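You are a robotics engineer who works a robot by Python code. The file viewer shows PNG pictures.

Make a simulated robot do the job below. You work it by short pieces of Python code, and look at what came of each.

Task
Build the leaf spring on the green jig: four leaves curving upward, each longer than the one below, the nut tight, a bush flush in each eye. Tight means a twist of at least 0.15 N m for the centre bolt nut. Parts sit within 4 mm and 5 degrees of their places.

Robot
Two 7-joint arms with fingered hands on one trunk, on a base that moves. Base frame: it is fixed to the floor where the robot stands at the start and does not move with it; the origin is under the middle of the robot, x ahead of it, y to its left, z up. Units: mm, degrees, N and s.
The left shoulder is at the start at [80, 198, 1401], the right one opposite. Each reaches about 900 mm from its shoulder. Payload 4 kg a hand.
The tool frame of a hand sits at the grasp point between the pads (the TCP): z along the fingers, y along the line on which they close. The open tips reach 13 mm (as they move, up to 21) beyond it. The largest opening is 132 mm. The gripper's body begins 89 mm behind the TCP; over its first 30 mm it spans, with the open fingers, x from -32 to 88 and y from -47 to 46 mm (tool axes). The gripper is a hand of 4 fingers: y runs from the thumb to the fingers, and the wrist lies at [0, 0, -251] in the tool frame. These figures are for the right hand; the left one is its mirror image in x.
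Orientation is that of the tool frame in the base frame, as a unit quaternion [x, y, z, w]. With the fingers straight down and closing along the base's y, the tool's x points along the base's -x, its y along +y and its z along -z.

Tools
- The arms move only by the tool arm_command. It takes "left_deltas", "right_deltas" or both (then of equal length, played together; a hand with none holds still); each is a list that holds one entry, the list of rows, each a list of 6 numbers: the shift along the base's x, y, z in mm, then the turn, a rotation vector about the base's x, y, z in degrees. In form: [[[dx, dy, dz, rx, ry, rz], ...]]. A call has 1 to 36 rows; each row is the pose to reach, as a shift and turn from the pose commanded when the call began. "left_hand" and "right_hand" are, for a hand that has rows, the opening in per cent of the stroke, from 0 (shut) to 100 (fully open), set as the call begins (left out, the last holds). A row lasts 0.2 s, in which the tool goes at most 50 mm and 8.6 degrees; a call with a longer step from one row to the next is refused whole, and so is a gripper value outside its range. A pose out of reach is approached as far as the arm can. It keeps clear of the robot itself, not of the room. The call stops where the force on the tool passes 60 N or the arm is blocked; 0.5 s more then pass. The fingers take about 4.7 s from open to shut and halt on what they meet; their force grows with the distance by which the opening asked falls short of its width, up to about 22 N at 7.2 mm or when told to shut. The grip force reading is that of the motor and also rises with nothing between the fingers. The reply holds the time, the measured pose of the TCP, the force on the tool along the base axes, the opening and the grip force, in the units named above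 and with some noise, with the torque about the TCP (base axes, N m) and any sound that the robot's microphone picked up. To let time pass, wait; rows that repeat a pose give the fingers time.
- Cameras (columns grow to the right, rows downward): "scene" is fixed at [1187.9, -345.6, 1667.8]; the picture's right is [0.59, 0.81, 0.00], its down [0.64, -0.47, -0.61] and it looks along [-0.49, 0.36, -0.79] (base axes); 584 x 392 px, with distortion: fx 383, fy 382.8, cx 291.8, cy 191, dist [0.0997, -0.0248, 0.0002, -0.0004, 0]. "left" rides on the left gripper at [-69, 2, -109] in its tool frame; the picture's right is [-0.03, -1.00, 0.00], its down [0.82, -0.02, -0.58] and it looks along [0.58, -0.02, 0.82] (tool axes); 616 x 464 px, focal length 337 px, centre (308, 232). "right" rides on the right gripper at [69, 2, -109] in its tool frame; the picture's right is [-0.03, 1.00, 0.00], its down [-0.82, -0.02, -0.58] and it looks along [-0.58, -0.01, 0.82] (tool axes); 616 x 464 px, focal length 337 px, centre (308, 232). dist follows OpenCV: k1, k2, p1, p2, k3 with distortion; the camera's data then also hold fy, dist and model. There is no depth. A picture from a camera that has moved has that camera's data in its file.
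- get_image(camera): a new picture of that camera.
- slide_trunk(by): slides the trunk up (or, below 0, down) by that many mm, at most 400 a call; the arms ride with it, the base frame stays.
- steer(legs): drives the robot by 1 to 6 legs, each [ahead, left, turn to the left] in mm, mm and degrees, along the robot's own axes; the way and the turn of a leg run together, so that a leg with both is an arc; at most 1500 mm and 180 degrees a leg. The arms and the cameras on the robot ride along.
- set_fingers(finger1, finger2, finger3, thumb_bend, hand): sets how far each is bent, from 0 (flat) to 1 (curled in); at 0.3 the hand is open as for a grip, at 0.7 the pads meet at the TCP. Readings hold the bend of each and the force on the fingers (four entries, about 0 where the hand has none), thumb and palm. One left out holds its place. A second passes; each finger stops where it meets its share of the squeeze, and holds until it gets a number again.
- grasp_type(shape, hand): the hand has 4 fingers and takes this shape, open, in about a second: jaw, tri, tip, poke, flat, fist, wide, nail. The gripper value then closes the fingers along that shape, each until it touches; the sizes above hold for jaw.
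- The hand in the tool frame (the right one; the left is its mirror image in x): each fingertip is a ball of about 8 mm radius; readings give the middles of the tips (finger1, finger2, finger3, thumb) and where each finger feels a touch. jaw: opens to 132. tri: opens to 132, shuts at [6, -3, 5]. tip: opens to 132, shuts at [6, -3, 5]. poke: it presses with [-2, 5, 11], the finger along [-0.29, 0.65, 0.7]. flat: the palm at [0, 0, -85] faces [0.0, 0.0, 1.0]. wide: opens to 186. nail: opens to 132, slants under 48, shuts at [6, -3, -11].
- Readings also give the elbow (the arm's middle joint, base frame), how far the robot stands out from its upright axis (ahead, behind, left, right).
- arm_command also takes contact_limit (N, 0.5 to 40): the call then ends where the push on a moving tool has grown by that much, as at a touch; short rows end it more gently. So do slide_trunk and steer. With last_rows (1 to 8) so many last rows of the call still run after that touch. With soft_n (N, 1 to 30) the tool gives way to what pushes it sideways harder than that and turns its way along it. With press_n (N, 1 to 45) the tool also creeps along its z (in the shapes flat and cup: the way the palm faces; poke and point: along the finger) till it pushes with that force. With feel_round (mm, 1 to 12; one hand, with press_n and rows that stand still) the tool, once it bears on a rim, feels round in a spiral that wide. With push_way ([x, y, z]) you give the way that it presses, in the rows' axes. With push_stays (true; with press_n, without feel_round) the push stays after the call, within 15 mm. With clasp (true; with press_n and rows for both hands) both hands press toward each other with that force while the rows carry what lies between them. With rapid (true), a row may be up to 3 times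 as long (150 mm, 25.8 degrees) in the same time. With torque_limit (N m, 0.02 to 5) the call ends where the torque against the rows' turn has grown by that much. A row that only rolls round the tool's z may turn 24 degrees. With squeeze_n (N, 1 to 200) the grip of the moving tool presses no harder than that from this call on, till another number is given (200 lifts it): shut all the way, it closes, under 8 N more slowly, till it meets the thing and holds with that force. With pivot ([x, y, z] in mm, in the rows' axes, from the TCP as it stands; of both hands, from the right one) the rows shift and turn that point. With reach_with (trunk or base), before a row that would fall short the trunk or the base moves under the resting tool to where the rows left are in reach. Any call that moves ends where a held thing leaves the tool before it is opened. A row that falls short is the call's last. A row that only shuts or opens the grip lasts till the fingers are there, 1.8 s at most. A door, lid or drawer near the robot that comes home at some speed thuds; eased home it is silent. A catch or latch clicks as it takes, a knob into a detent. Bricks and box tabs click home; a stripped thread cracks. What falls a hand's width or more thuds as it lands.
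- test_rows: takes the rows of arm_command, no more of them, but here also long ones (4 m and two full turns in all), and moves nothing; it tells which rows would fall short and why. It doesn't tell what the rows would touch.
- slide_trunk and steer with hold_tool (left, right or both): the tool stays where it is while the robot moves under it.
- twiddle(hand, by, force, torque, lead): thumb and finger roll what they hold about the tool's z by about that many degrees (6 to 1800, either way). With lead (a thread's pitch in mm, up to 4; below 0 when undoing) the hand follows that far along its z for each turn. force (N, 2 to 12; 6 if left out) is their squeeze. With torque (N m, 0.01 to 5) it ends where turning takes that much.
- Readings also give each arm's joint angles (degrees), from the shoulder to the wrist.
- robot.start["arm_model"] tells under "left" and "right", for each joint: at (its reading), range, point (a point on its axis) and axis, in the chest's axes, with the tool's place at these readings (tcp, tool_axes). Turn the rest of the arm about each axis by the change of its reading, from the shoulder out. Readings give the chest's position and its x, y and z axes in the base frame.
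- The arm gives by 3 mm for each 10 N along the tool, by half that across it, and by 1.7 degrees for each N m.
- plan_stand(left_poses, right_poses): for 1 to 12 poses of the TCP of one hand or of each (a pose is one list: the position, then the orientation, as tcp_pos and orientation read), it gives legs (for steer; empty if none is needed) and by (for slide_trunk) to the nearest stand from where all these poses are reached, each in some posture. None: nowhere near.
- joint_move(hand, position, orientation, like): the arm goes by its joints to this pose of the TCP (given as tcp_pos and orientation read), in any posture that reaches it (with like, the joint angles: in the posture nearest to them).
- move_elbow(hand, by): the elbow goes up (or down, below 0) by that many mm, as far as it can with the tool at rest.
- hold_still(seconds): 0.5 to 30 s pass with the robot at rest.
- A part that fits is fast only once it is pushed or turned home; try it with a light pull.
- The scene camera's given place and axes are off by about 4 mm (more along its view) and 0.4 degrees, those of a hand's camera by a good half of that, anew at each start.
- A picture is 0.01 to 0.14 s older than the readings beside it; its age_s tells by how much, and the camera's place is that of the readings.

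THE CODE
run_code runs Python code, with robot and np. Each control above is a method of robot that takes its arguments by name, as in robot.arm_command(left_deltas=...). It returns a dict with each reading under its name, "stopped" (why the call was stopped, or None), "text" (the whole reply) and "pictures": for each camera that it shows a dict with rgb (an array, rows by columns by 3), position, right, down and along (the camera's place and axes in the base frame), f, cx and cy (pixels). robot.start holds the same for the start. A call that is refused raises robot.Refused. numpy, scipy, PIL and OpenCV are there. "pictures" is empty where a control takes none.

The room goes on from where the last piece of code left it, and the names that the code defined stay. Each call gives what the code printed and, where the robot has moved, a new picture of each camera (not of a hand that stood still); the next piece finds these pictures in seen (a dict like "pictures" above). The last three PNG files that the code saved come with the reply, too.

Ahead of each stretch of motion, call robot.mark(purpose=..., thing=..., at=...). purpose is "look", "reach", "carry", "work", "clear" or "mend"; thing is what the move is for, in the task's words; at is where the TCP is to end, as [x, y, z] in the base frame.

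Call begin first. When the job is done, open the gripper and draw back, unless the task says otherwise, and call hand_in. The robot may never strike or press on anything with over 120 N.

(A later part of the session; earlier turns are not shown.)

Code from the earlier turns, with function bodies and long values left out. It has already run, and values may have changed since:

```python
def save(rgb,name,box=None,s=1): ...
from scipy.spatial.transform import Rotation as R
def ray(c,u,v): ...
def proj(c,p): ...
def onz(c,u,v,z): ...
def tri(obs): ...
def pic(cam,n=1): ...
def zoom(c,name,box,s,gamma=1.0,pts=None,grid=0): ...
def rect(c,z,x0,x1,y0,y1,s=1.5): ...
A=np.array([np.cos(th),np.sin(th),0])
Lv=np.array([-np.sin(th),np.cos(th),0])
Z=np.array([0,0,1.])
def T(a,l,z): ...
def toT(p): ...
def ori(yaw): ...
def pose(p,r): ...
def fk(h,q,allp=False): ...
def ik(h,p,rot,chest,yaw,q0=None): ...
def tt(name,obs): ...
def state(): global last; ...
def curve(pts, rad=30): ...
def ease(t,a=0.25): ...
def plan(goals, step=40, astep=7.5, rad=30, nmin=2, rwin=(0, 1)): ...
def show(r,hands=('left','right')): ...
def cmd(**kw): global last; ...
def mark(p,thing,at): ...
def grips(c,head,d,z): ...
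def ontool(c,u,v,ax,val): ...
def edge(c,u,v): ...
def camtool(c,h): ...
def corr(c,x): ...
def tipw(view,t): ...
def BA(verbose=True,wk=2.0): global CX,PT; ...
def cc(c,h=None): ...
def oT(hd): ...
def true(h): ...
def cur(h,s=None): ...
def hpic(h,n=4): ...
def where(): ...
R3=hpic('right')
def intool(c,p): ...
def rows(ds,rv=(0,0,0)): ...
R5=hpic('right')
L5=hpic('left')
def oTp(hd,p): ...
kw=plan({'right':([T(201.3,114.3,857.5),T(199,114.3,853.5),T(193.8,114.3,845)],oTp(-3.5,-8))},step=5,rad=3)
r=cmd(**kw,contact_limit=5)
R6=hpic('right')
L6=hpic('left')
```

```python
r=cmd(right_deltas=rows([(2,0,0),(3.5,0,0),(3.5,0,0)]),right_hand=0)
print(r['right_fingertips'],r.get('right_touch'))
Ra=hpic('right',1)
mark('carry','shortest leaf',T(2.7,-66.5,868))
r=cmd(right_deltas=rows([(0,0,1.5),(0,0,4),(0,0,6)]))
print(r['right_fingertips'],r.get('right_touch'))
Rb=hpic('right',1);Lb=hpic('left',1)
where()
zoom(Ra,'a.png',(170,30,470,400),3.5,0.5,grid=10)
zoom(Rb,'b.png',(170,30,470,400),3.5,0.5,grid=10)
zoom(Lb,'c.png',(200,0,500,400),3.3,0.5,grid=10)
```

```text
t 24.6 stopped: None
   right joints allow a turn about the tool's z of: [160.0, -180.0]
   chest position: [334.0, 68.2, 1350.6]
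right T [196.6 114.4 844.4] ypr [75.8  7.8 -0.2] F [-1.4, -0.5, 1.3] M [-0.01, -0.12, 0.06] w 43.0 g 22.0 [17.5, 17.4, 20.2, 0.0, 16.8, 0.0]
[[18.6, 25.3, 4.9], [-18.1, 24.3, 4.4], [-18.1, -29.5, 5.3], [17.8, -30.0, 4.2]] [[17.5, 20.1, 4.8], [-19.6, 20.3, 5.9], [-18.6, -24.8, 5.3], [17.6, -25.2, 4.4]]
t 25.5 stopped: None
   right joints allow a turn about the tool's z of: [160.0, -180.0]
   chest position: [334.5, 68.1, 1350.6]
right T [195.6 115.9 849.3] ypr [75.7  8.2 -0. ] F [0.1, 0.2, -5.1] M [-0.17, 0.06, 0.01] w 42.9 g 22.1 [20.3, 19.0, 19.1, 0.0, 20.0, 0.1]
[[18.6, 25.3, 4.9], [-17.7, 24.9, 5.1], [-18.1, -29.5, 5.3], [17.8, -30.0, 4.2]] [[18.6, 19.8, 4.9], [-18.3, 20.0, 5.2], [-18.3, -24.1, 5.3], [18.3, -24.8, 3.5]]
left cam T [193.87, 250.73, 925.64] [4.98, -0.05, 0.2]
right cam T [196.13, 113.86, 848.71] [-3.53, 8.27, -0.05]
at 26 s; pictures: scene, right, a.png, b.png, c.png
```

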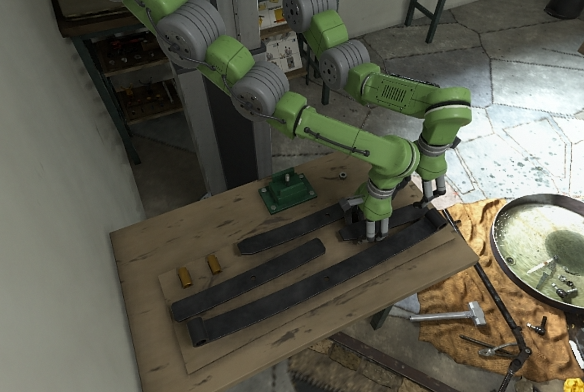

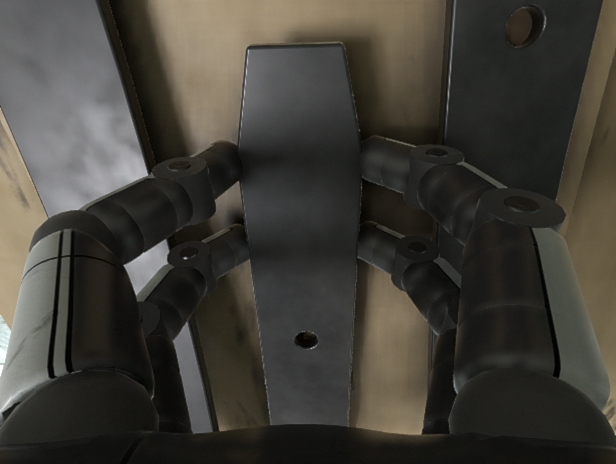

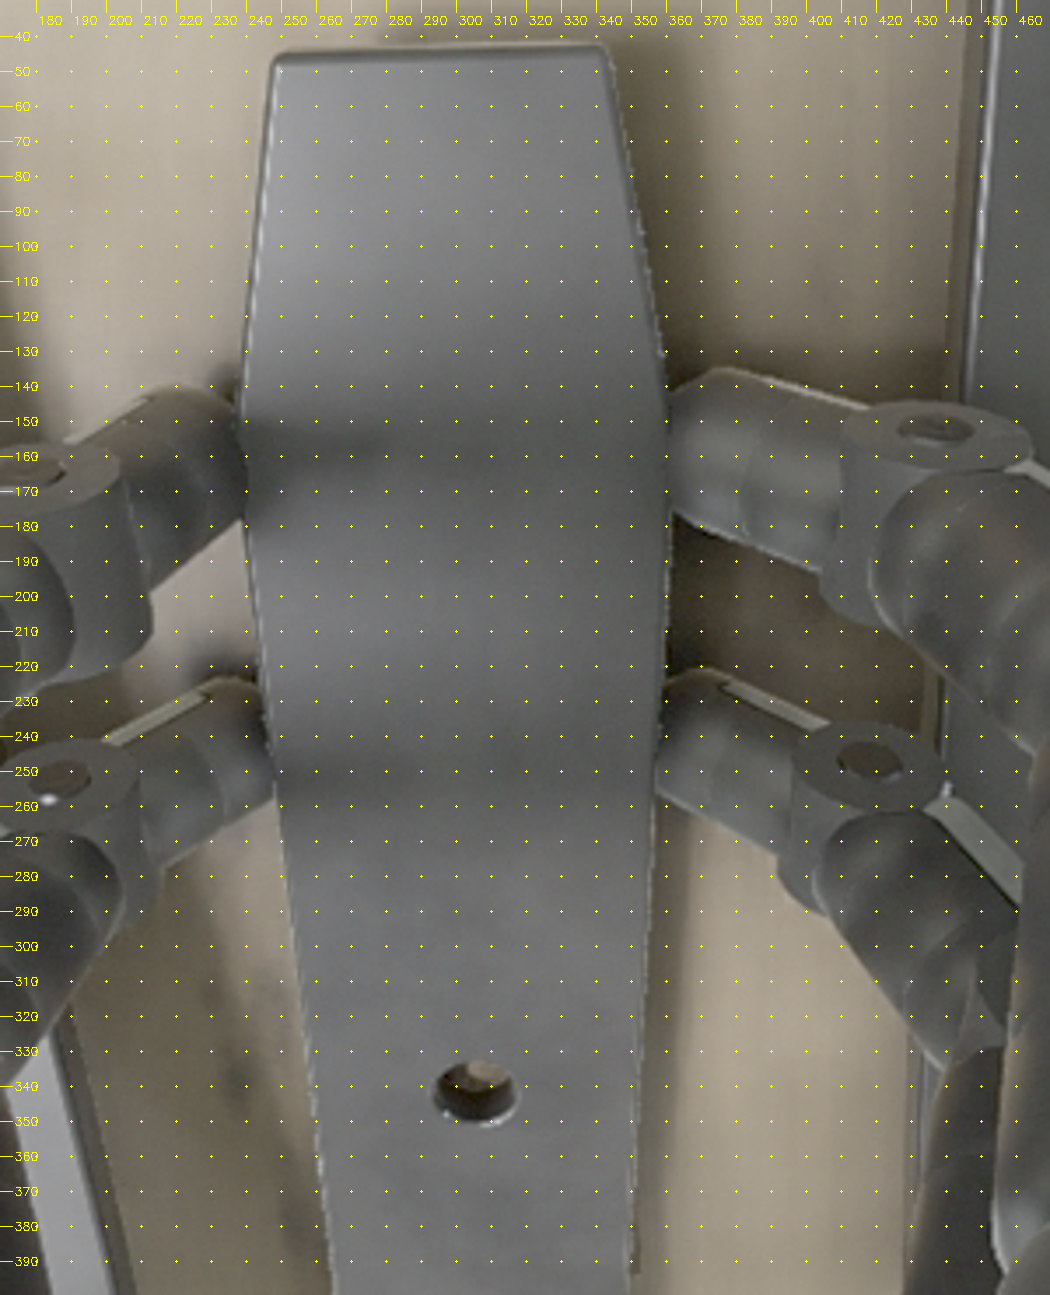

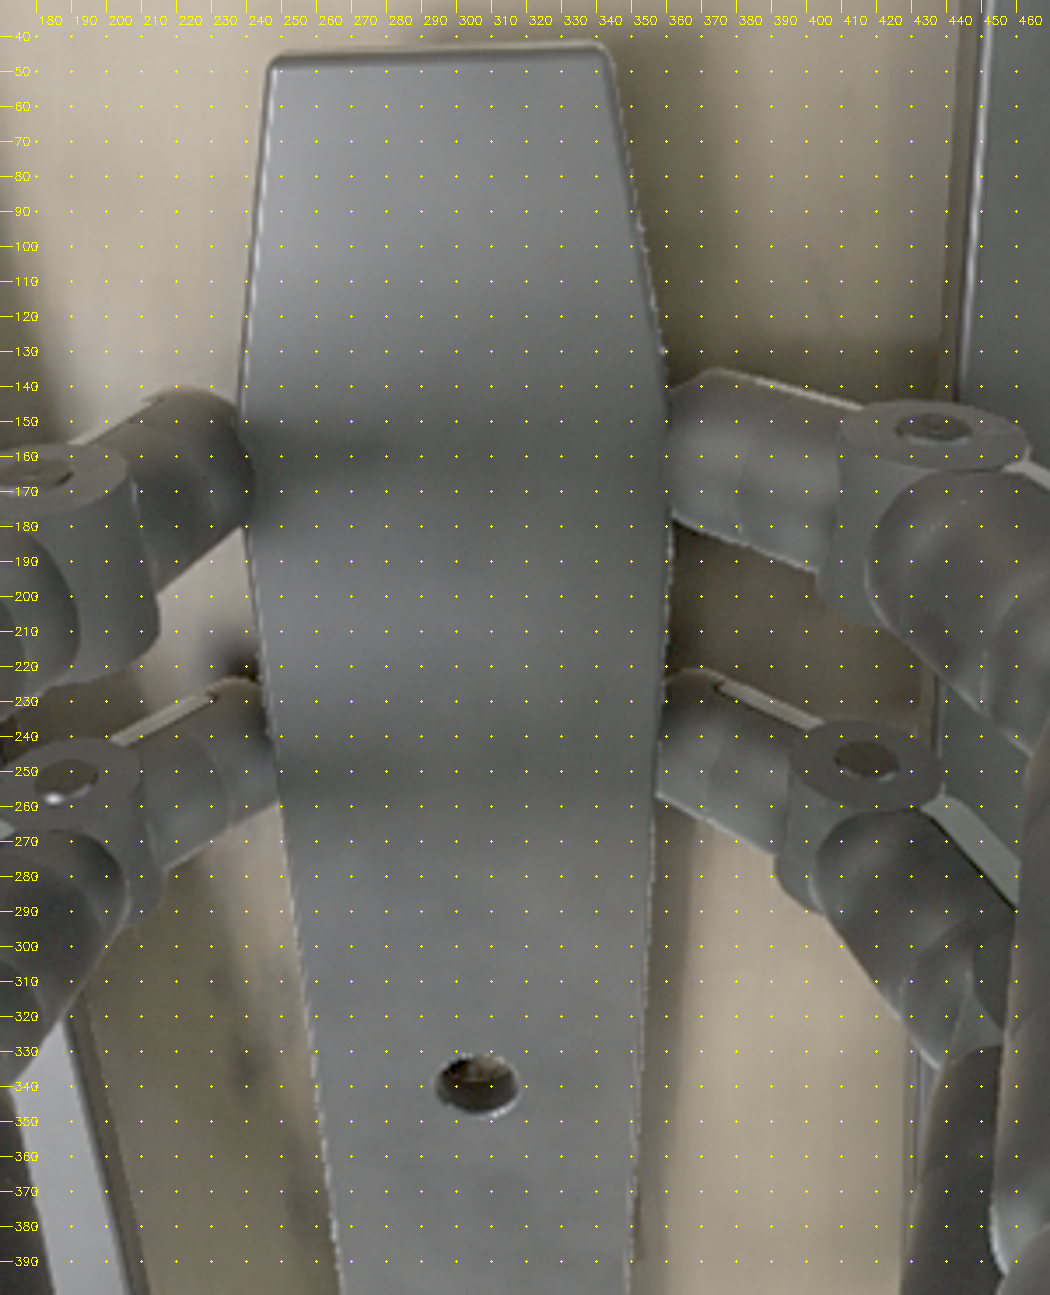

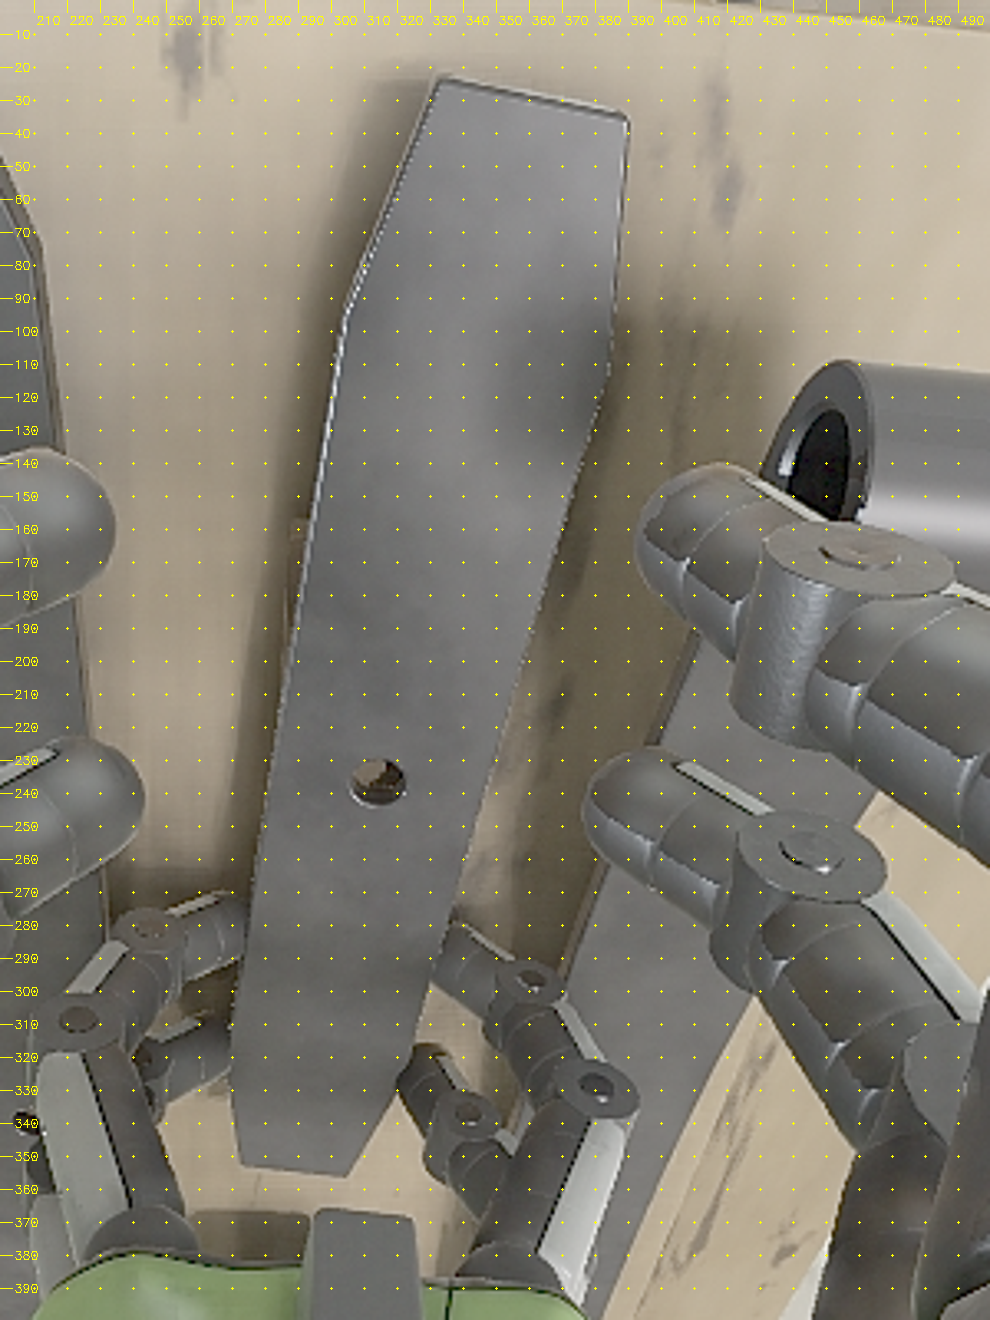

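```python
def rows6(ds): return [[[float(x) for x in list(d[0]*A+d[1]*Lv+d[2]*Z)+list(d[3]*A+d[4]*Lv+d[5]*Z)] for d in ds]]
r=cmd(right_deltas=rows6([(0,0,2,0.6,0,0),(0,0,5,1.4,0,0),(0,0,8,2,0,0)]))
print(r['right_fingertips'],r.get('right_touch'))
Rb=hpic('right',1);Lb=hpic('left',1)
where()
zoom(Rb,'b.png',(170,30,470,400),3.5,0.5,grid=10)
zoom(Lb,'c.png',(200,0,500,400),3.3,0.5,grid=10)
```

```text
t 26.4 stopped: None
   right joints allow a turn about the tool's z of: [170.0, -180.0]
   chest position: [334.7, 68.0, 1350.6]
right T [196.3 113.4 857.6] ypr [75.8  6.6  0.3] F [0.2, 0.2, -5.9] M [-0.33, 0.09, -0.03] w 42.3 g 21.9 [21.0, 18.2, 18.7, 0.0, 20.7, 0.1]
[[18.6, 25.3, 4.9], [-17.7, 24.9, 5.1], [-18.1, -29.5, 5.3], [18.0, -29.1, 3.8]] [[17.5, 20.4, 4.8], [-17.9, 19.8, 5.0], [-17.9, -25.1, 4.9], [18.2, -25.5, 4.9]]
left cam T [193.86, 250.72, 925.64] [4.98, -0.04, 0.2]
right cam T [195.91, 113.35, 857.06] [-3.47, 6.73, 0.29]
at 26 s; pictures: scene, right, b.png, c.png
```

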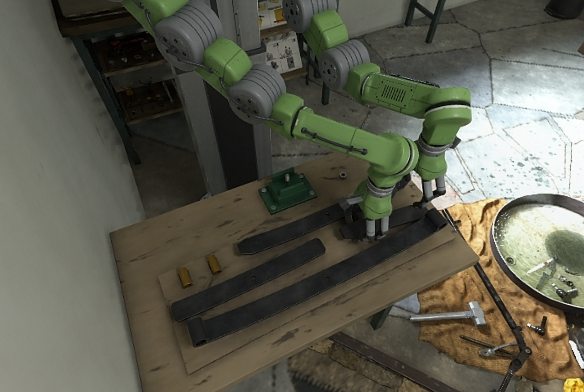

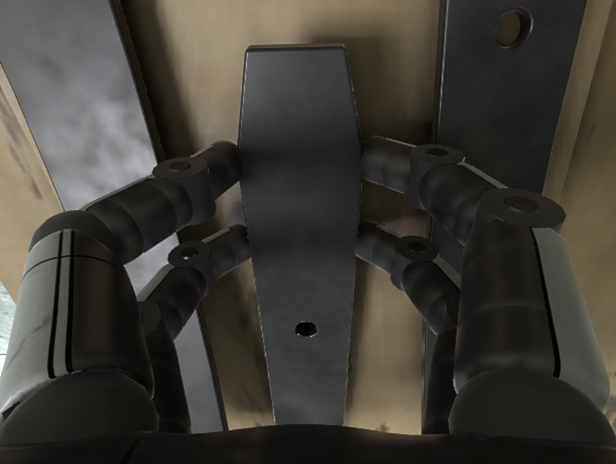

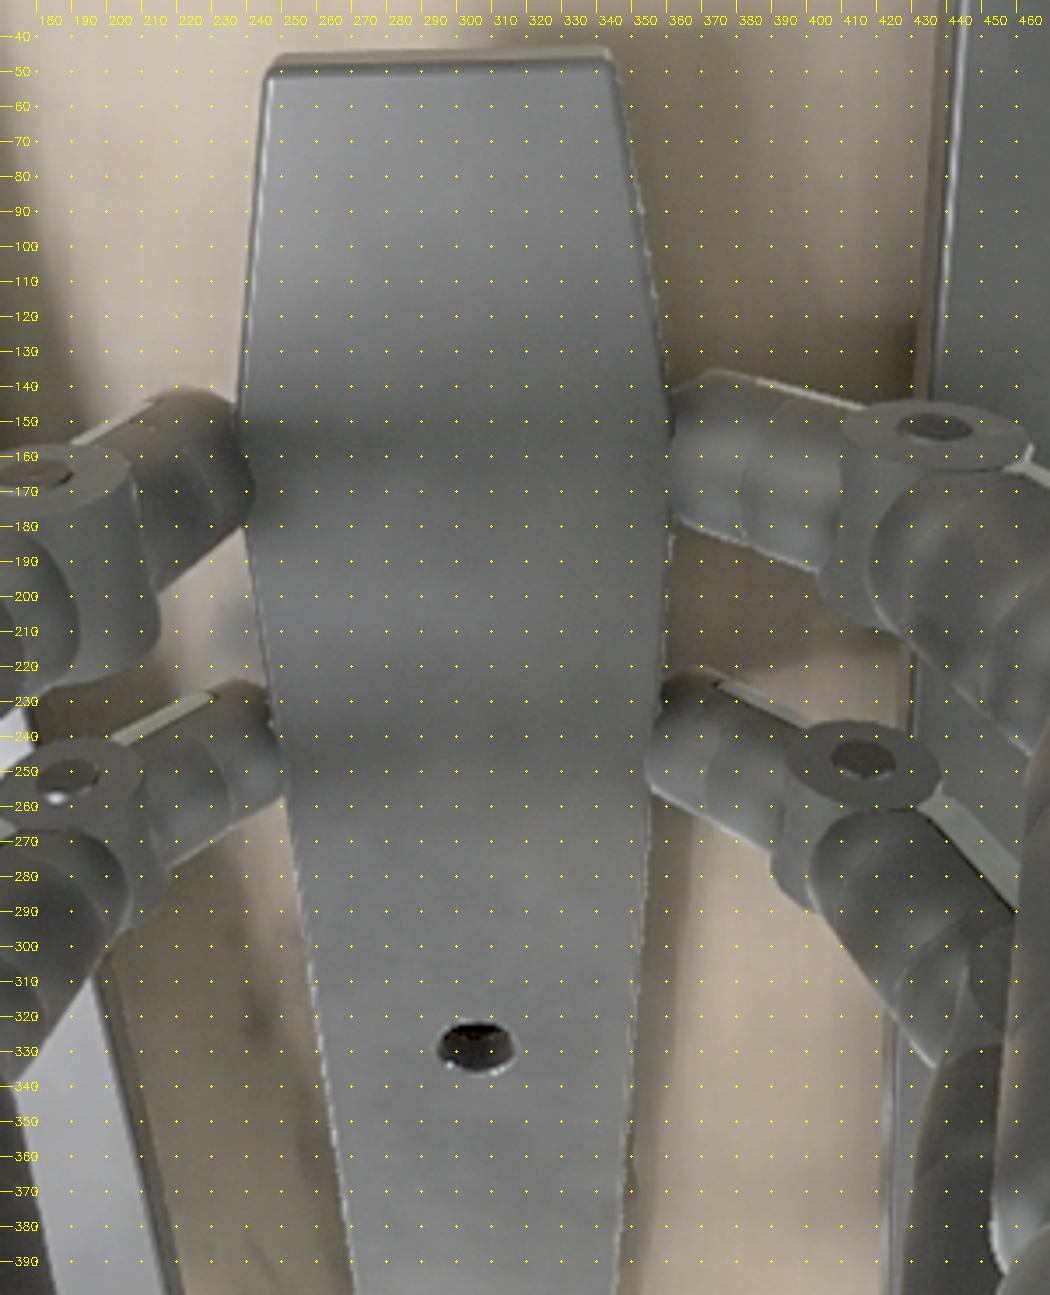

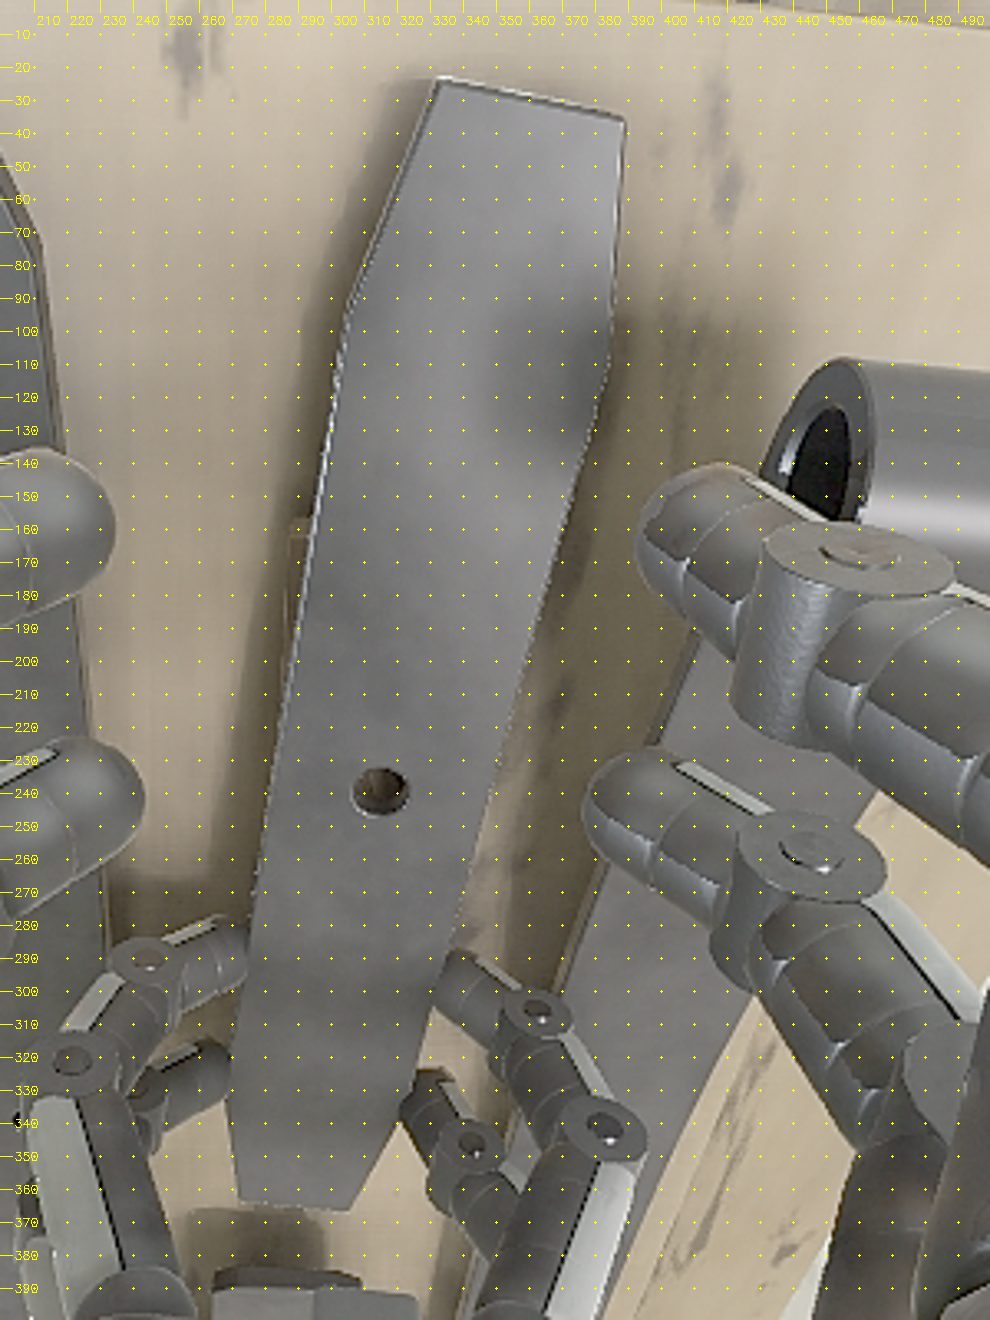

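```python
def ell(c,u,v,ru,rv,dark=True):
    # centre of the dark blob near (u,v)
    g=np.asarray(c['rgb'],float).mean(2);x0,y0=int(u-ru*1.7),int(v-rv*1.7)
    w=g[y0:int(v+rv*1.7)+1,x0:int(u+ru*1.7)+1];t=(np.median(w)+w.min())/2
    yy,xx=np.nonzero(w<t);return xx.mean()+x0,yy.mean()+y0
Rc=hpic('right',1);Lc=hpic('left',1)
print(ell(Rb,305,329,11,8),ell(Rc,305,329,11,8))
tt('hole',[(Lb,315,239.2),(Rb,305.3,328.7)])
tt('e near',[(Lb,272,362.7),(Rb,344,49)]);tt('e far',[(Lb,305.5,366.5),(Rb,245.5,52)])
for z in (840,843,846):print(toT(onz(Lb,332.5,24.5,z)),toT(onz(Lb,389,37,z)))
print('block',toT(onz(Lb,288,162,838)),toT(onz(Lb,284.5,210,838)))
for c,u,v in [(Lb,409,190),(Lb,383,263),(Lb,371,292)]: print(edge(c,u,v))
print(tt('hole3',[(Rb,512,27),(Lb,206.5,339)]))
zoom(Rc,'a.png',(0,0,616,464),2.2,0.5,grid=20)
```

```text
(np.float64(305.4347826086956), np.float64(328.5304347826087)) (np.float64(305.3930131004367), np.float64(328.51528384279476))
hole [900.5 160.8 848.8] T [204.  182.7 848.8] [0.2, 0.2]
e near [855.7  44.4 863.2] T [181.5  60.  863.2] [0.5, 0.5]
e far [883.7  37.3 863.4] T [210.3  58.2 863.4] [0.5, 0.5]
[197.9 306.7 840. ] [226.7 304.5 840. ]
[197.7 306.9 843. ] [226.1 304.7 843. ]
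[197.5 307.1 846. ] [225.4 304.9 846. ]
block [181.5 231.8 838. ] [181.8 196.9 838. ]
[247.6 238.4 873.4]
[250.1 177.7 861.9]
[249.7 145.6 857.1]
hole3 [797.2  54.  842.8] T [122.3  58.5 842.8] [0.3, 0.3]
[797.2  54.  842.8]
at 26 s; pictures: a.png
```

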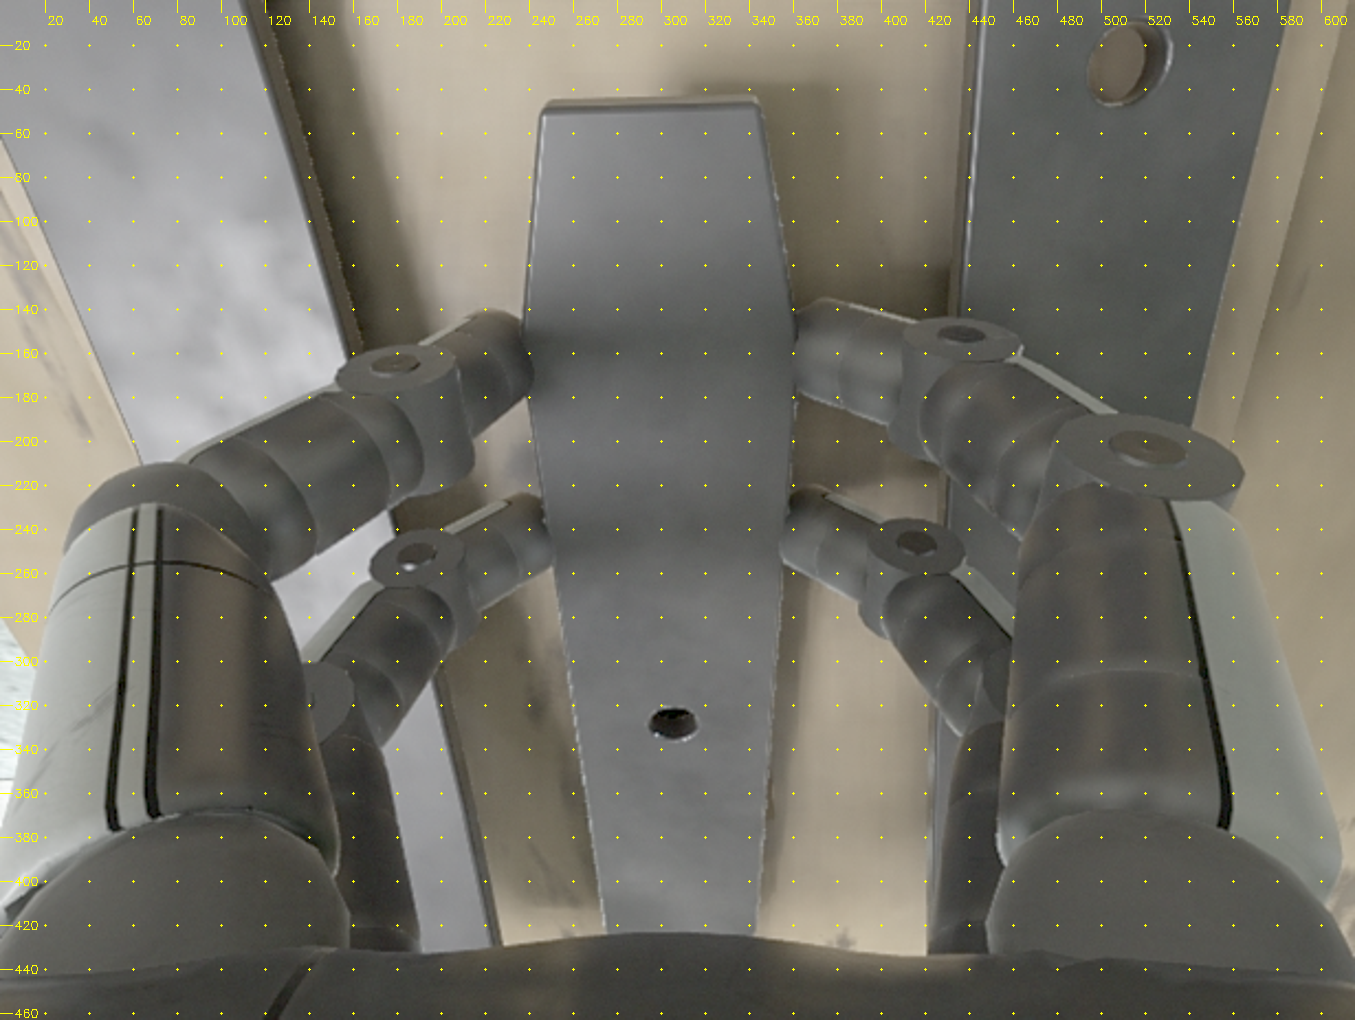

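```python
hT=intool(Rb,T(204,182.7,848.8));print(hT)
ro=oTp(0,-9.7);pr=T(197.5,35,0)-ro.apply(hT);pr[2]=867.5;print(toT(pr))
p0=true('right')[0];mid=p0+(pr-p0)*0.47;mid[2]=867.5
kw=plan({'right':([mid,pr],ro),'left':([T(195,180,915),T(196,104,878)],oTp(0,-5))},step=16,rad=15)
t=robot.test_rows(**kw)['text'];print(t)
if 'every row' in t:
    r=cmd(**kw,left_hand=39.5)
where()
Rb=hpic('right',3);Lb=hpic('left',3)
zoom(Rb,'b.png',(170,30,470,440),3.2,0.5,grid=10)
zoom(Lb,'c.png',(170,0,470,420),3.2,0.5,grid=10)
```

```text
[-70.2  -3.9   0. ]
[193.6 -34.2 867.5]
every row is in reach
left fingertips at the last pose, as now bent (base frame): [[844.0, 108.0, 871.0], [837.0, 73.0, 875.0], [908.0, 60.0, 875.0], [915.0, 95.0, 872.0]]
right fingertips at the last pose, as now bent (base frame): [[823.0, -63.0, 866.0], [829.0, -28.0, 860.0], [883.0, -38.0, 861.0], [876.0, -73.0, 867.0]]
t 29.4 stopped: None
   left joints allow a turn about the tool's z of: [140.0, -220.0]
   right joints allow a turn about the tool's z of: [200.0, -150.0]
   chest position: [333.1, 66.3, 1349.7]
left T [195.2 102.3 877.2] ypr [79.2  4.8  0.1] F [0.0, -0.3, -0.1] M [0.01, -0.01, -0.01] w 50.9 g 0.0 [0.0, 0.0, 0.0, 0.0, 0.1, 0.1]
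right T [195.1 -33.  869.7] ypr [79.   8.9 -0.1] F [0.9, 0.2, -2.9] M [-0.2, 0.0, 0.05] w 42.2 g 22.0 [20.6, 18.8, 18.8, 0.0, 20.6, 0.0]
left cam T [194.87, 103.45, 877.41] [-0.2, 4.62, 0.0]
right cam T [194.78, -33.21, 870.19] [-0.2, 8.96, -0.21]
at 29 s; pictures: scene, right, left, b.png, c.png
```

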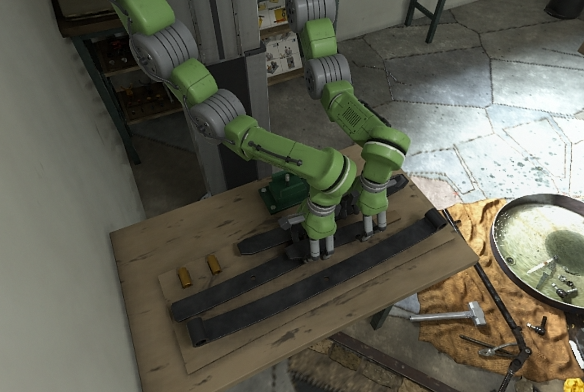

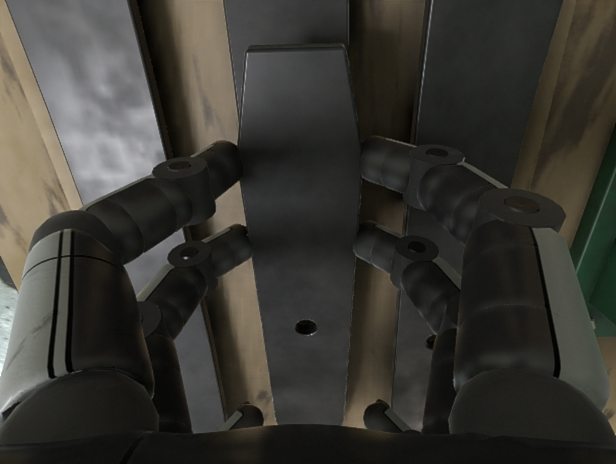

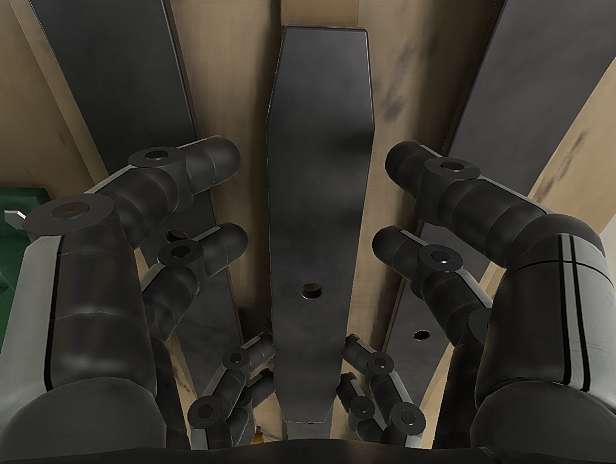

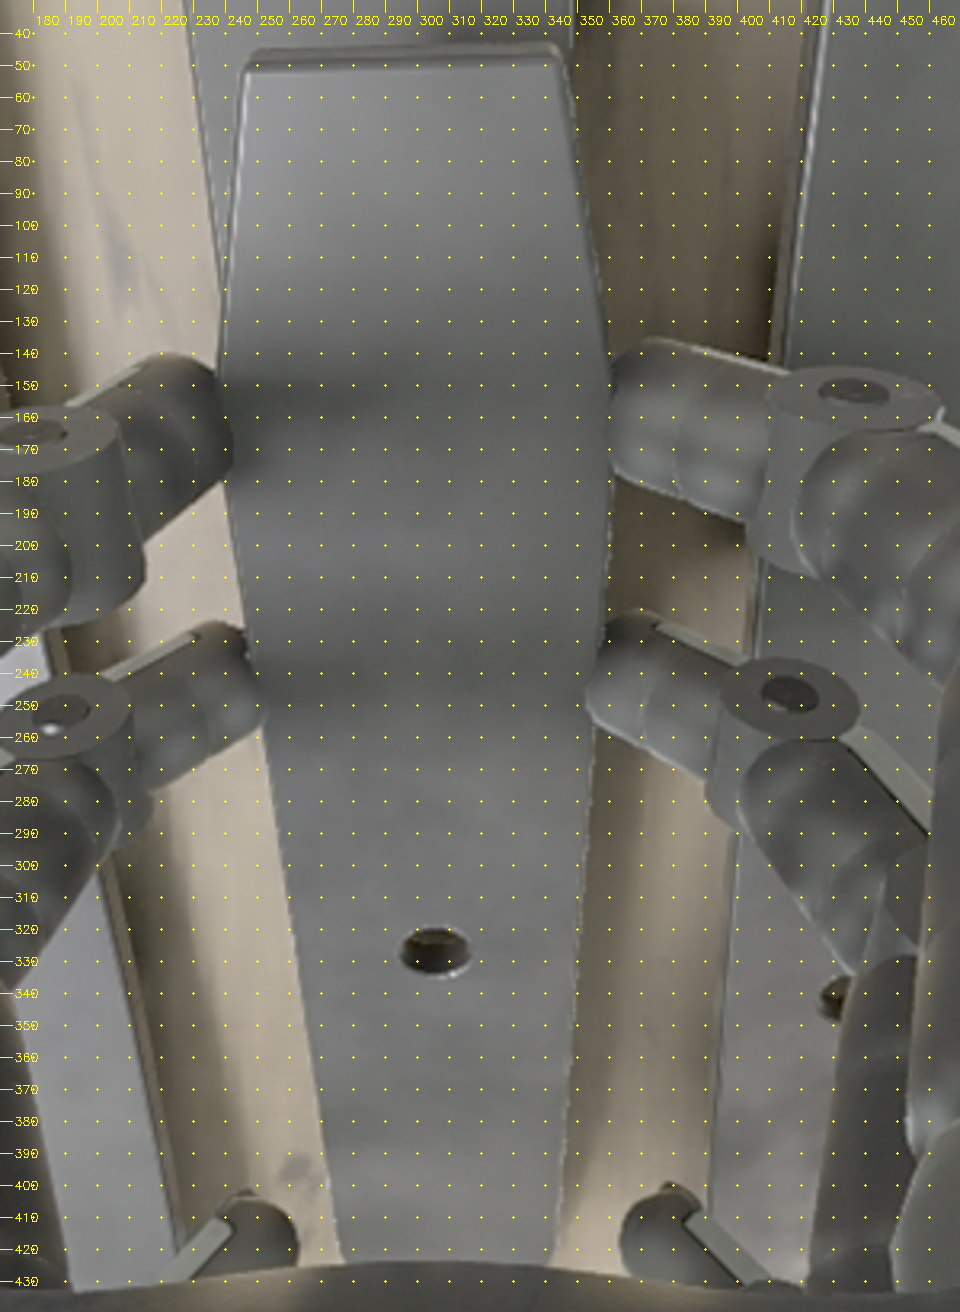

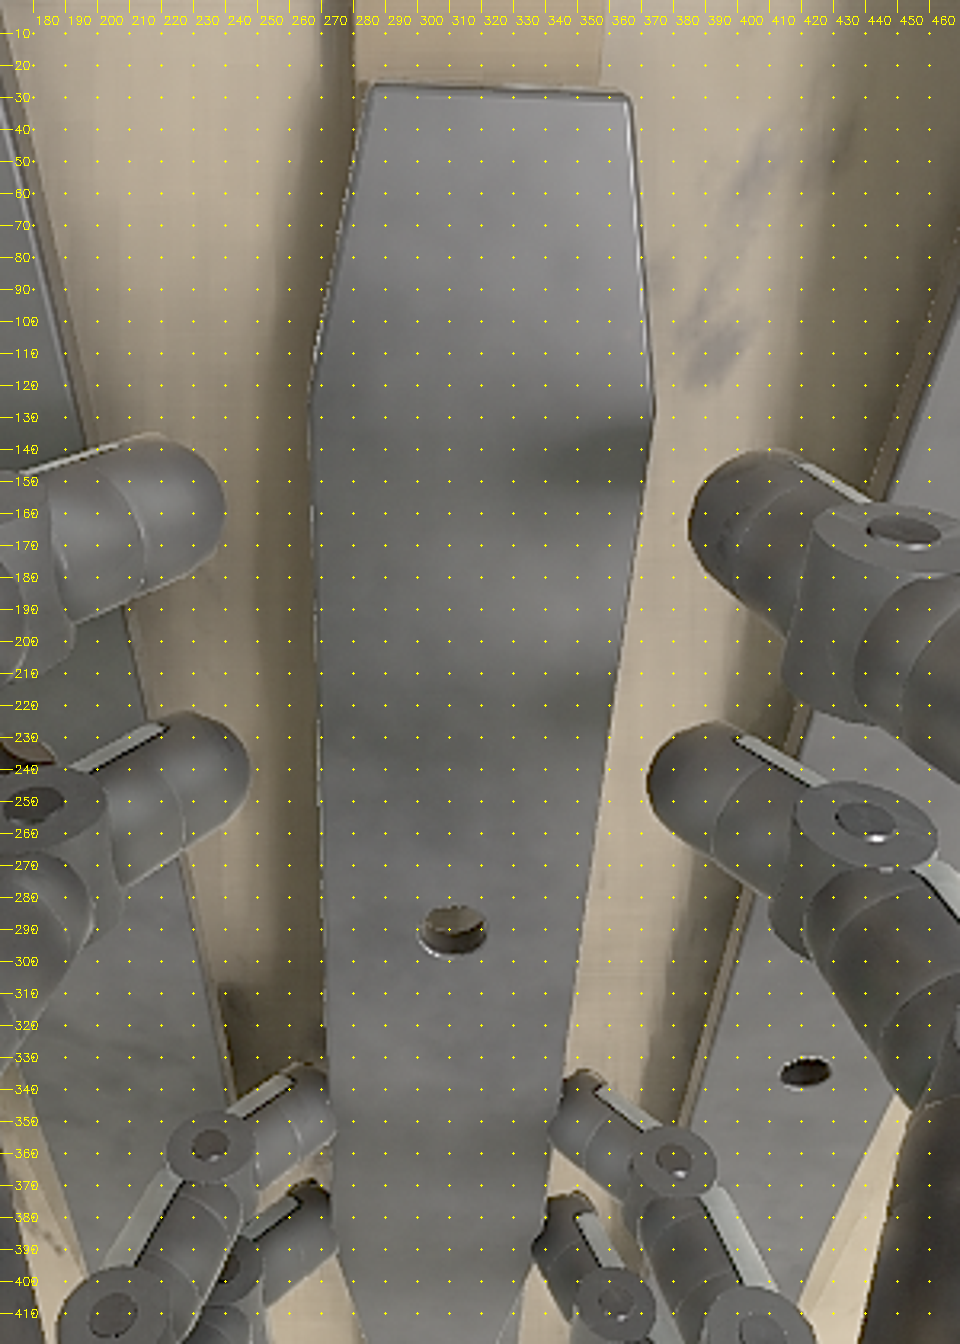

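```python
h1=tt('hole',[(Lb,311.3,290.5),(Rb,305.8,327)])
tt('e near',[(Lb,283,422.5),(Rb,344.5,49)]);tt('e far',[(Lb,324,424),(Rb,246,52)])
for z in (844,846,848,850):
    a_,b_=onz(Lb,266,126,z),onz(Lb,374.3,128,z);c_,d_=onz(Lb,285,27,z),onz(Lb,367,30,z)
    print(z,toT((a_+b_)/2),np.linalg.norm(a_-b_),toT((c_+d_)/2),np.linalg.norm(c_-d_))
for c,u,v in [(Lb,468,92),(Lb,445,155),(Lb,423,223),(Lb,402,283)]: print(edge(c,u,v))
for u,v in [(172,20),(195,140),(215,230)]: print(toT(onz(Lb,u,v,845)))
print(toT(onz(Lb,421.5,334.7,844.2)))
```

```text
hole [866.8  18.  858. ] T [197.3  36.1 858. ] [1.2, 1.2]
e near [827.4 -99.8 878.5] T [180.5 -87.  878.5] [2.3, 2.3]
e far [ 856.3 -105.3  879.8] T [209.9 -87.1 879.8] [1.6, 1.6]
844 [197.8 123.  844. ] 45.02319037661986 [198.4 158.5 844. ] 28.604713028681463
846 [197.7 123.9 846. ] 44.35917916309177 [198.3 158.8 846. ] 28.182844874694418
848 [197.6 124.7 848. ] 43.69516794956369 [198.2 159.1 848. ] 27.76097672070714
850 [197.6 125.5 850. ] 43.03115673603571 [198.1 159.4 850. ] 27.339108566719986
[248.9 141.9 856.5]
[249.  116.  853.3]
[250.1  77.5 849.5]
[249.7  30.2 846.4]
[145.7 160.2 845. ]
[145.  116.8 845. ]
[145.7  67.5 845. ]
[274.8 -25.6 844.2]
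at 29 s; pictures: none, as the robot has not moved
```

```python
mark('reach','shortest leaf',T(197.3,105,848))
r=cmd(**plan({'left':([T(197.3,105,862),T(197.3,105,848)],oTp(-0.4,-6))},step=10,rad=5))
if abs(r['left_ft_force'][2])<2.5:
    r=cmd(left_deltas=rows([(0,0,0)]),left_hand=0)
    print(r['left_fingertips'],r.get('left_touch'))
show(r);where()
Lb=hpic('left',2)
zoom(Lb,'c.png',(170,0,470,420),3.2,0.5,grid=10)
```

```text
t 30.6 stopped: None
   left joints allow a turn about the tool's z of: [140.0, -210.0]
   chest position: [333.2, 66.2, 1349.7]
left T [197.6 105.2 848.2] ypr [79.1  6.2 -0.1] F [0.9, -0.4, -0.3] M [0.03, -0.02, -0.01] w 50.9 g 0.0 [0.0, 0.0, 0.0, 0.1, 0.1, 0.1]
t 32.4 stopped: None
   left joints allow a turn about the tool's z of: [140.0, -210.0]
   chest position: [333.4, 66.1, 1349.7]
left T [197.5 105.  848.2] ypr [79.1  6.  -0.1] F [0.5, -0.9, -0.4] M [0.07, -0.04, 0.02] w 40.5 g 22.3 [19.4, 19.2, 18.8, 0.2, 20.3, 0.1]
[[-18.1, 26.9, 5.1], [17.6, 28.3, 5.4], [18.3, -26.5, 5.0], [-18.8, -27.2, 5.2]] [[-18.2, 23.4, 6.0], [18.3, 22.2, 4.9], [18.4, -21.5, 5.2], [-18.0, -22.1, 4.4]]
t 32.4 stopped: None
   left joints allow a turn about the tool's z of: [140.0, -210.0]
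   chest position: [333.4, 66.1, 1349.7]
left T [197.5 105.  848.2] ypr [79.1  6.  -0.1] F [0.5, -0.9, -0.4] M [0.07, -0.04, 0.02] w 40.5 g 22.3 [19.4, 19.2, 18.8, 0.2, 20.3, 0.1]
right T [195.  -33.2 869.5] ypr [79.   8.9  0. ] F [-0.4, -0.8, -2.4] M [-0.14, 0.04, 0.07] w 42.2 g 22.3 [19.9, 19.8, 18.7, 0.1, 20.6, 0.0]
left cam T [198.49, 105.89, 848.21] [-0.26, 6.07, -0.15]
right cam T [194.71, -33.28, 869.99] [-0.13, 8.96, -0.14]
at 32 s; pictures: scene, left, c.png
```

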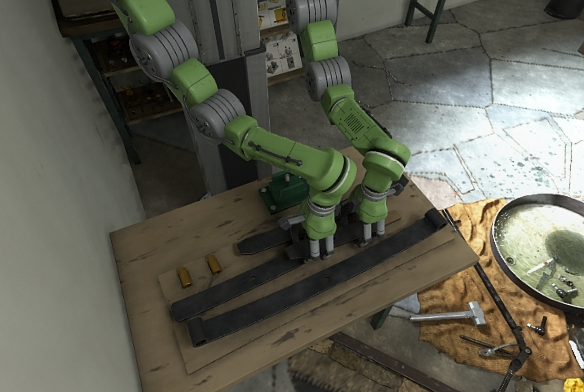

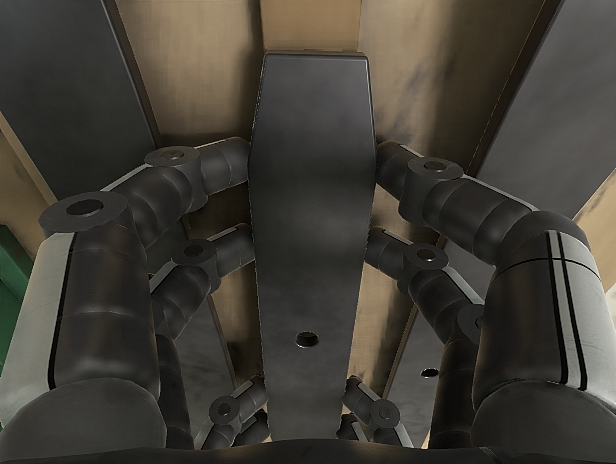

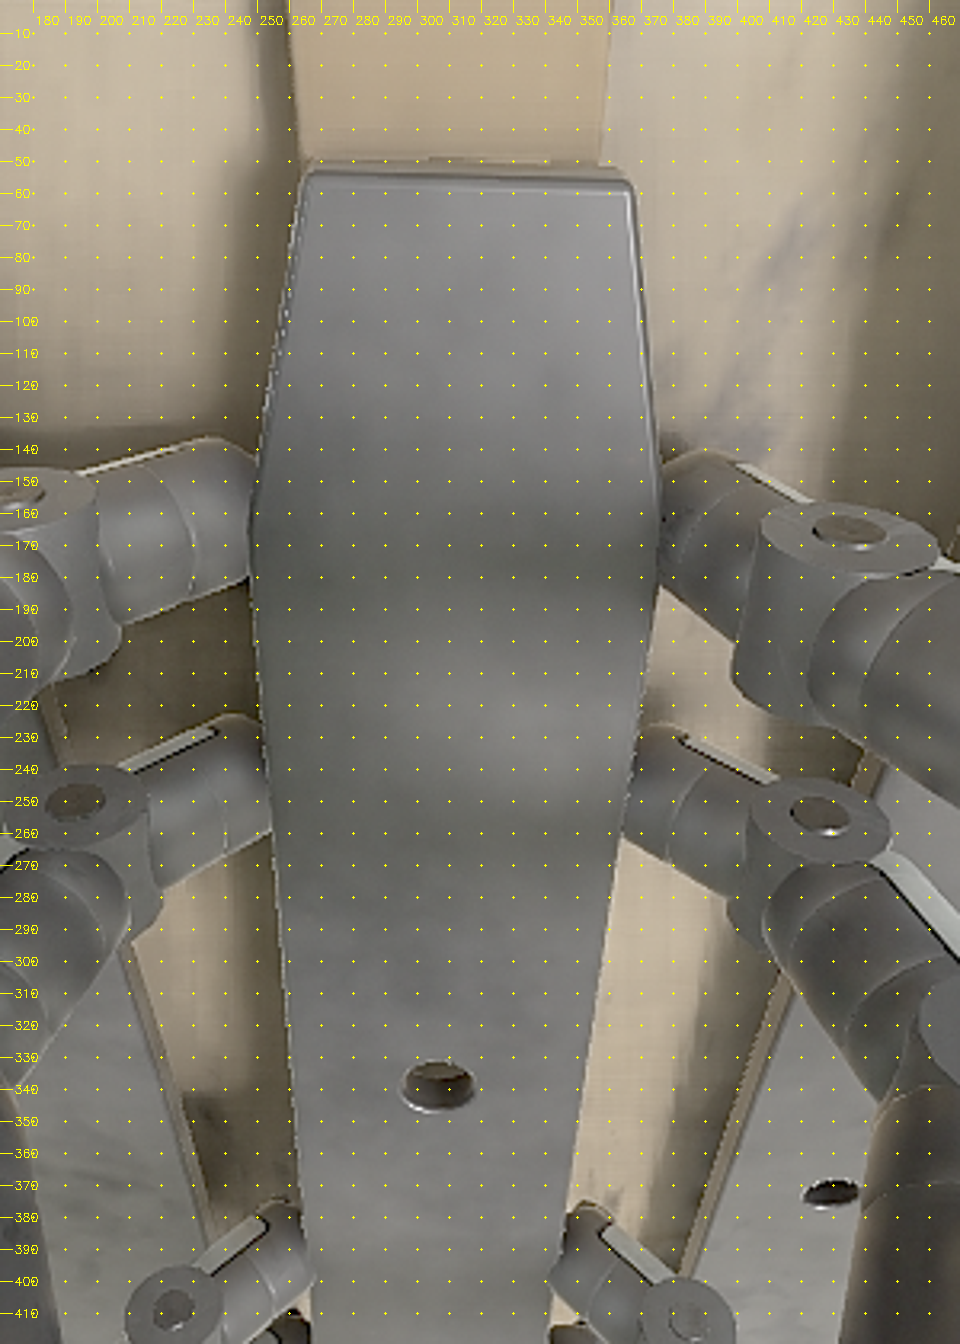

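```python
def plan2(ref,wps,rv=(0,0,0),step=30,rad=30,nmin=2,rwin=(0,1)):
    c,s=curve([ref]+list(wps),rad);rv=np.array(rv,float)
    n=max(nmin,int(np.ceil(s[-1]/step/0.75)));e=ease(np.arange(1,n+1)/n)
    er=np.clip((e-rwin[0])/(rwin[1]-rwin[0]),0,1)
    P=np.stack([np.interp(e*s[-1],s,c[:,i]) for i in range(3)],1);kw={}
    for h in('left','right'):
        p=true(h)[0]
        kw[h+'_deltas']=[[np.r_[P[i]+R.from_rotvec(rv*er[i],degrees=True).apply(p-ref)-p,rv*er[i]].round(3).tolist() for i in range(n)]]
    return kw
mark('carry','shortest leaf',T(2.7,71.5,867))
r=cmd(**plan2(T(197.3,36.1,858),[T(197.3,34,922),T(41,2.5,922)],rv=A*8+Z*0.4,step=26,rad=40,rwin=(0.05,0.8)))
where()
Rb=hpic('right',4);Lb=hpic('left',4)
zoom(Rb,'b.png',(220,240,460,400),6,0.6,grid=10)
zoom(Lb,'c.png',(160,240,400,400),6,0.6,grid=10)
```

```text
t 35.1 stopped: None
   left joints allow a turn about the tool's z of: [140.0, -220.0]
   right joints allow a turn about the tool's z of: [220.0, -150.0]
   chest position: [332.5, 66.9, 1353.4]
left T [ 39.7  71.4 923.6] ypr [79.6 -1.7 -0.2] F [1.4, -1.7, -1.9] M [0.04, -0.02, 0.1] w 40.5 g 22.3 [19.9, 18.8, 19.6, 0.0, 20.4, 0.0]
right T [ 38.8 -68.8 924.9] ypr [79.6  0.8 -0.2] F [-0.7, 1.3, -3.1] M [-0.12, 0.07, 0.09] w 42.3 g 22.1 [20.0, 20.8, 18.8, 0.0, 20.6, 0.0]
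left cam T [41.12, 72.95, 923.92] [0.27, -1.78, -0.24]
right cam T [38.03, -68.46, 924.33] [0.43, 1.0, -0.28]
at 35 s; pictures: scene, right, left, b.png, c.png
```

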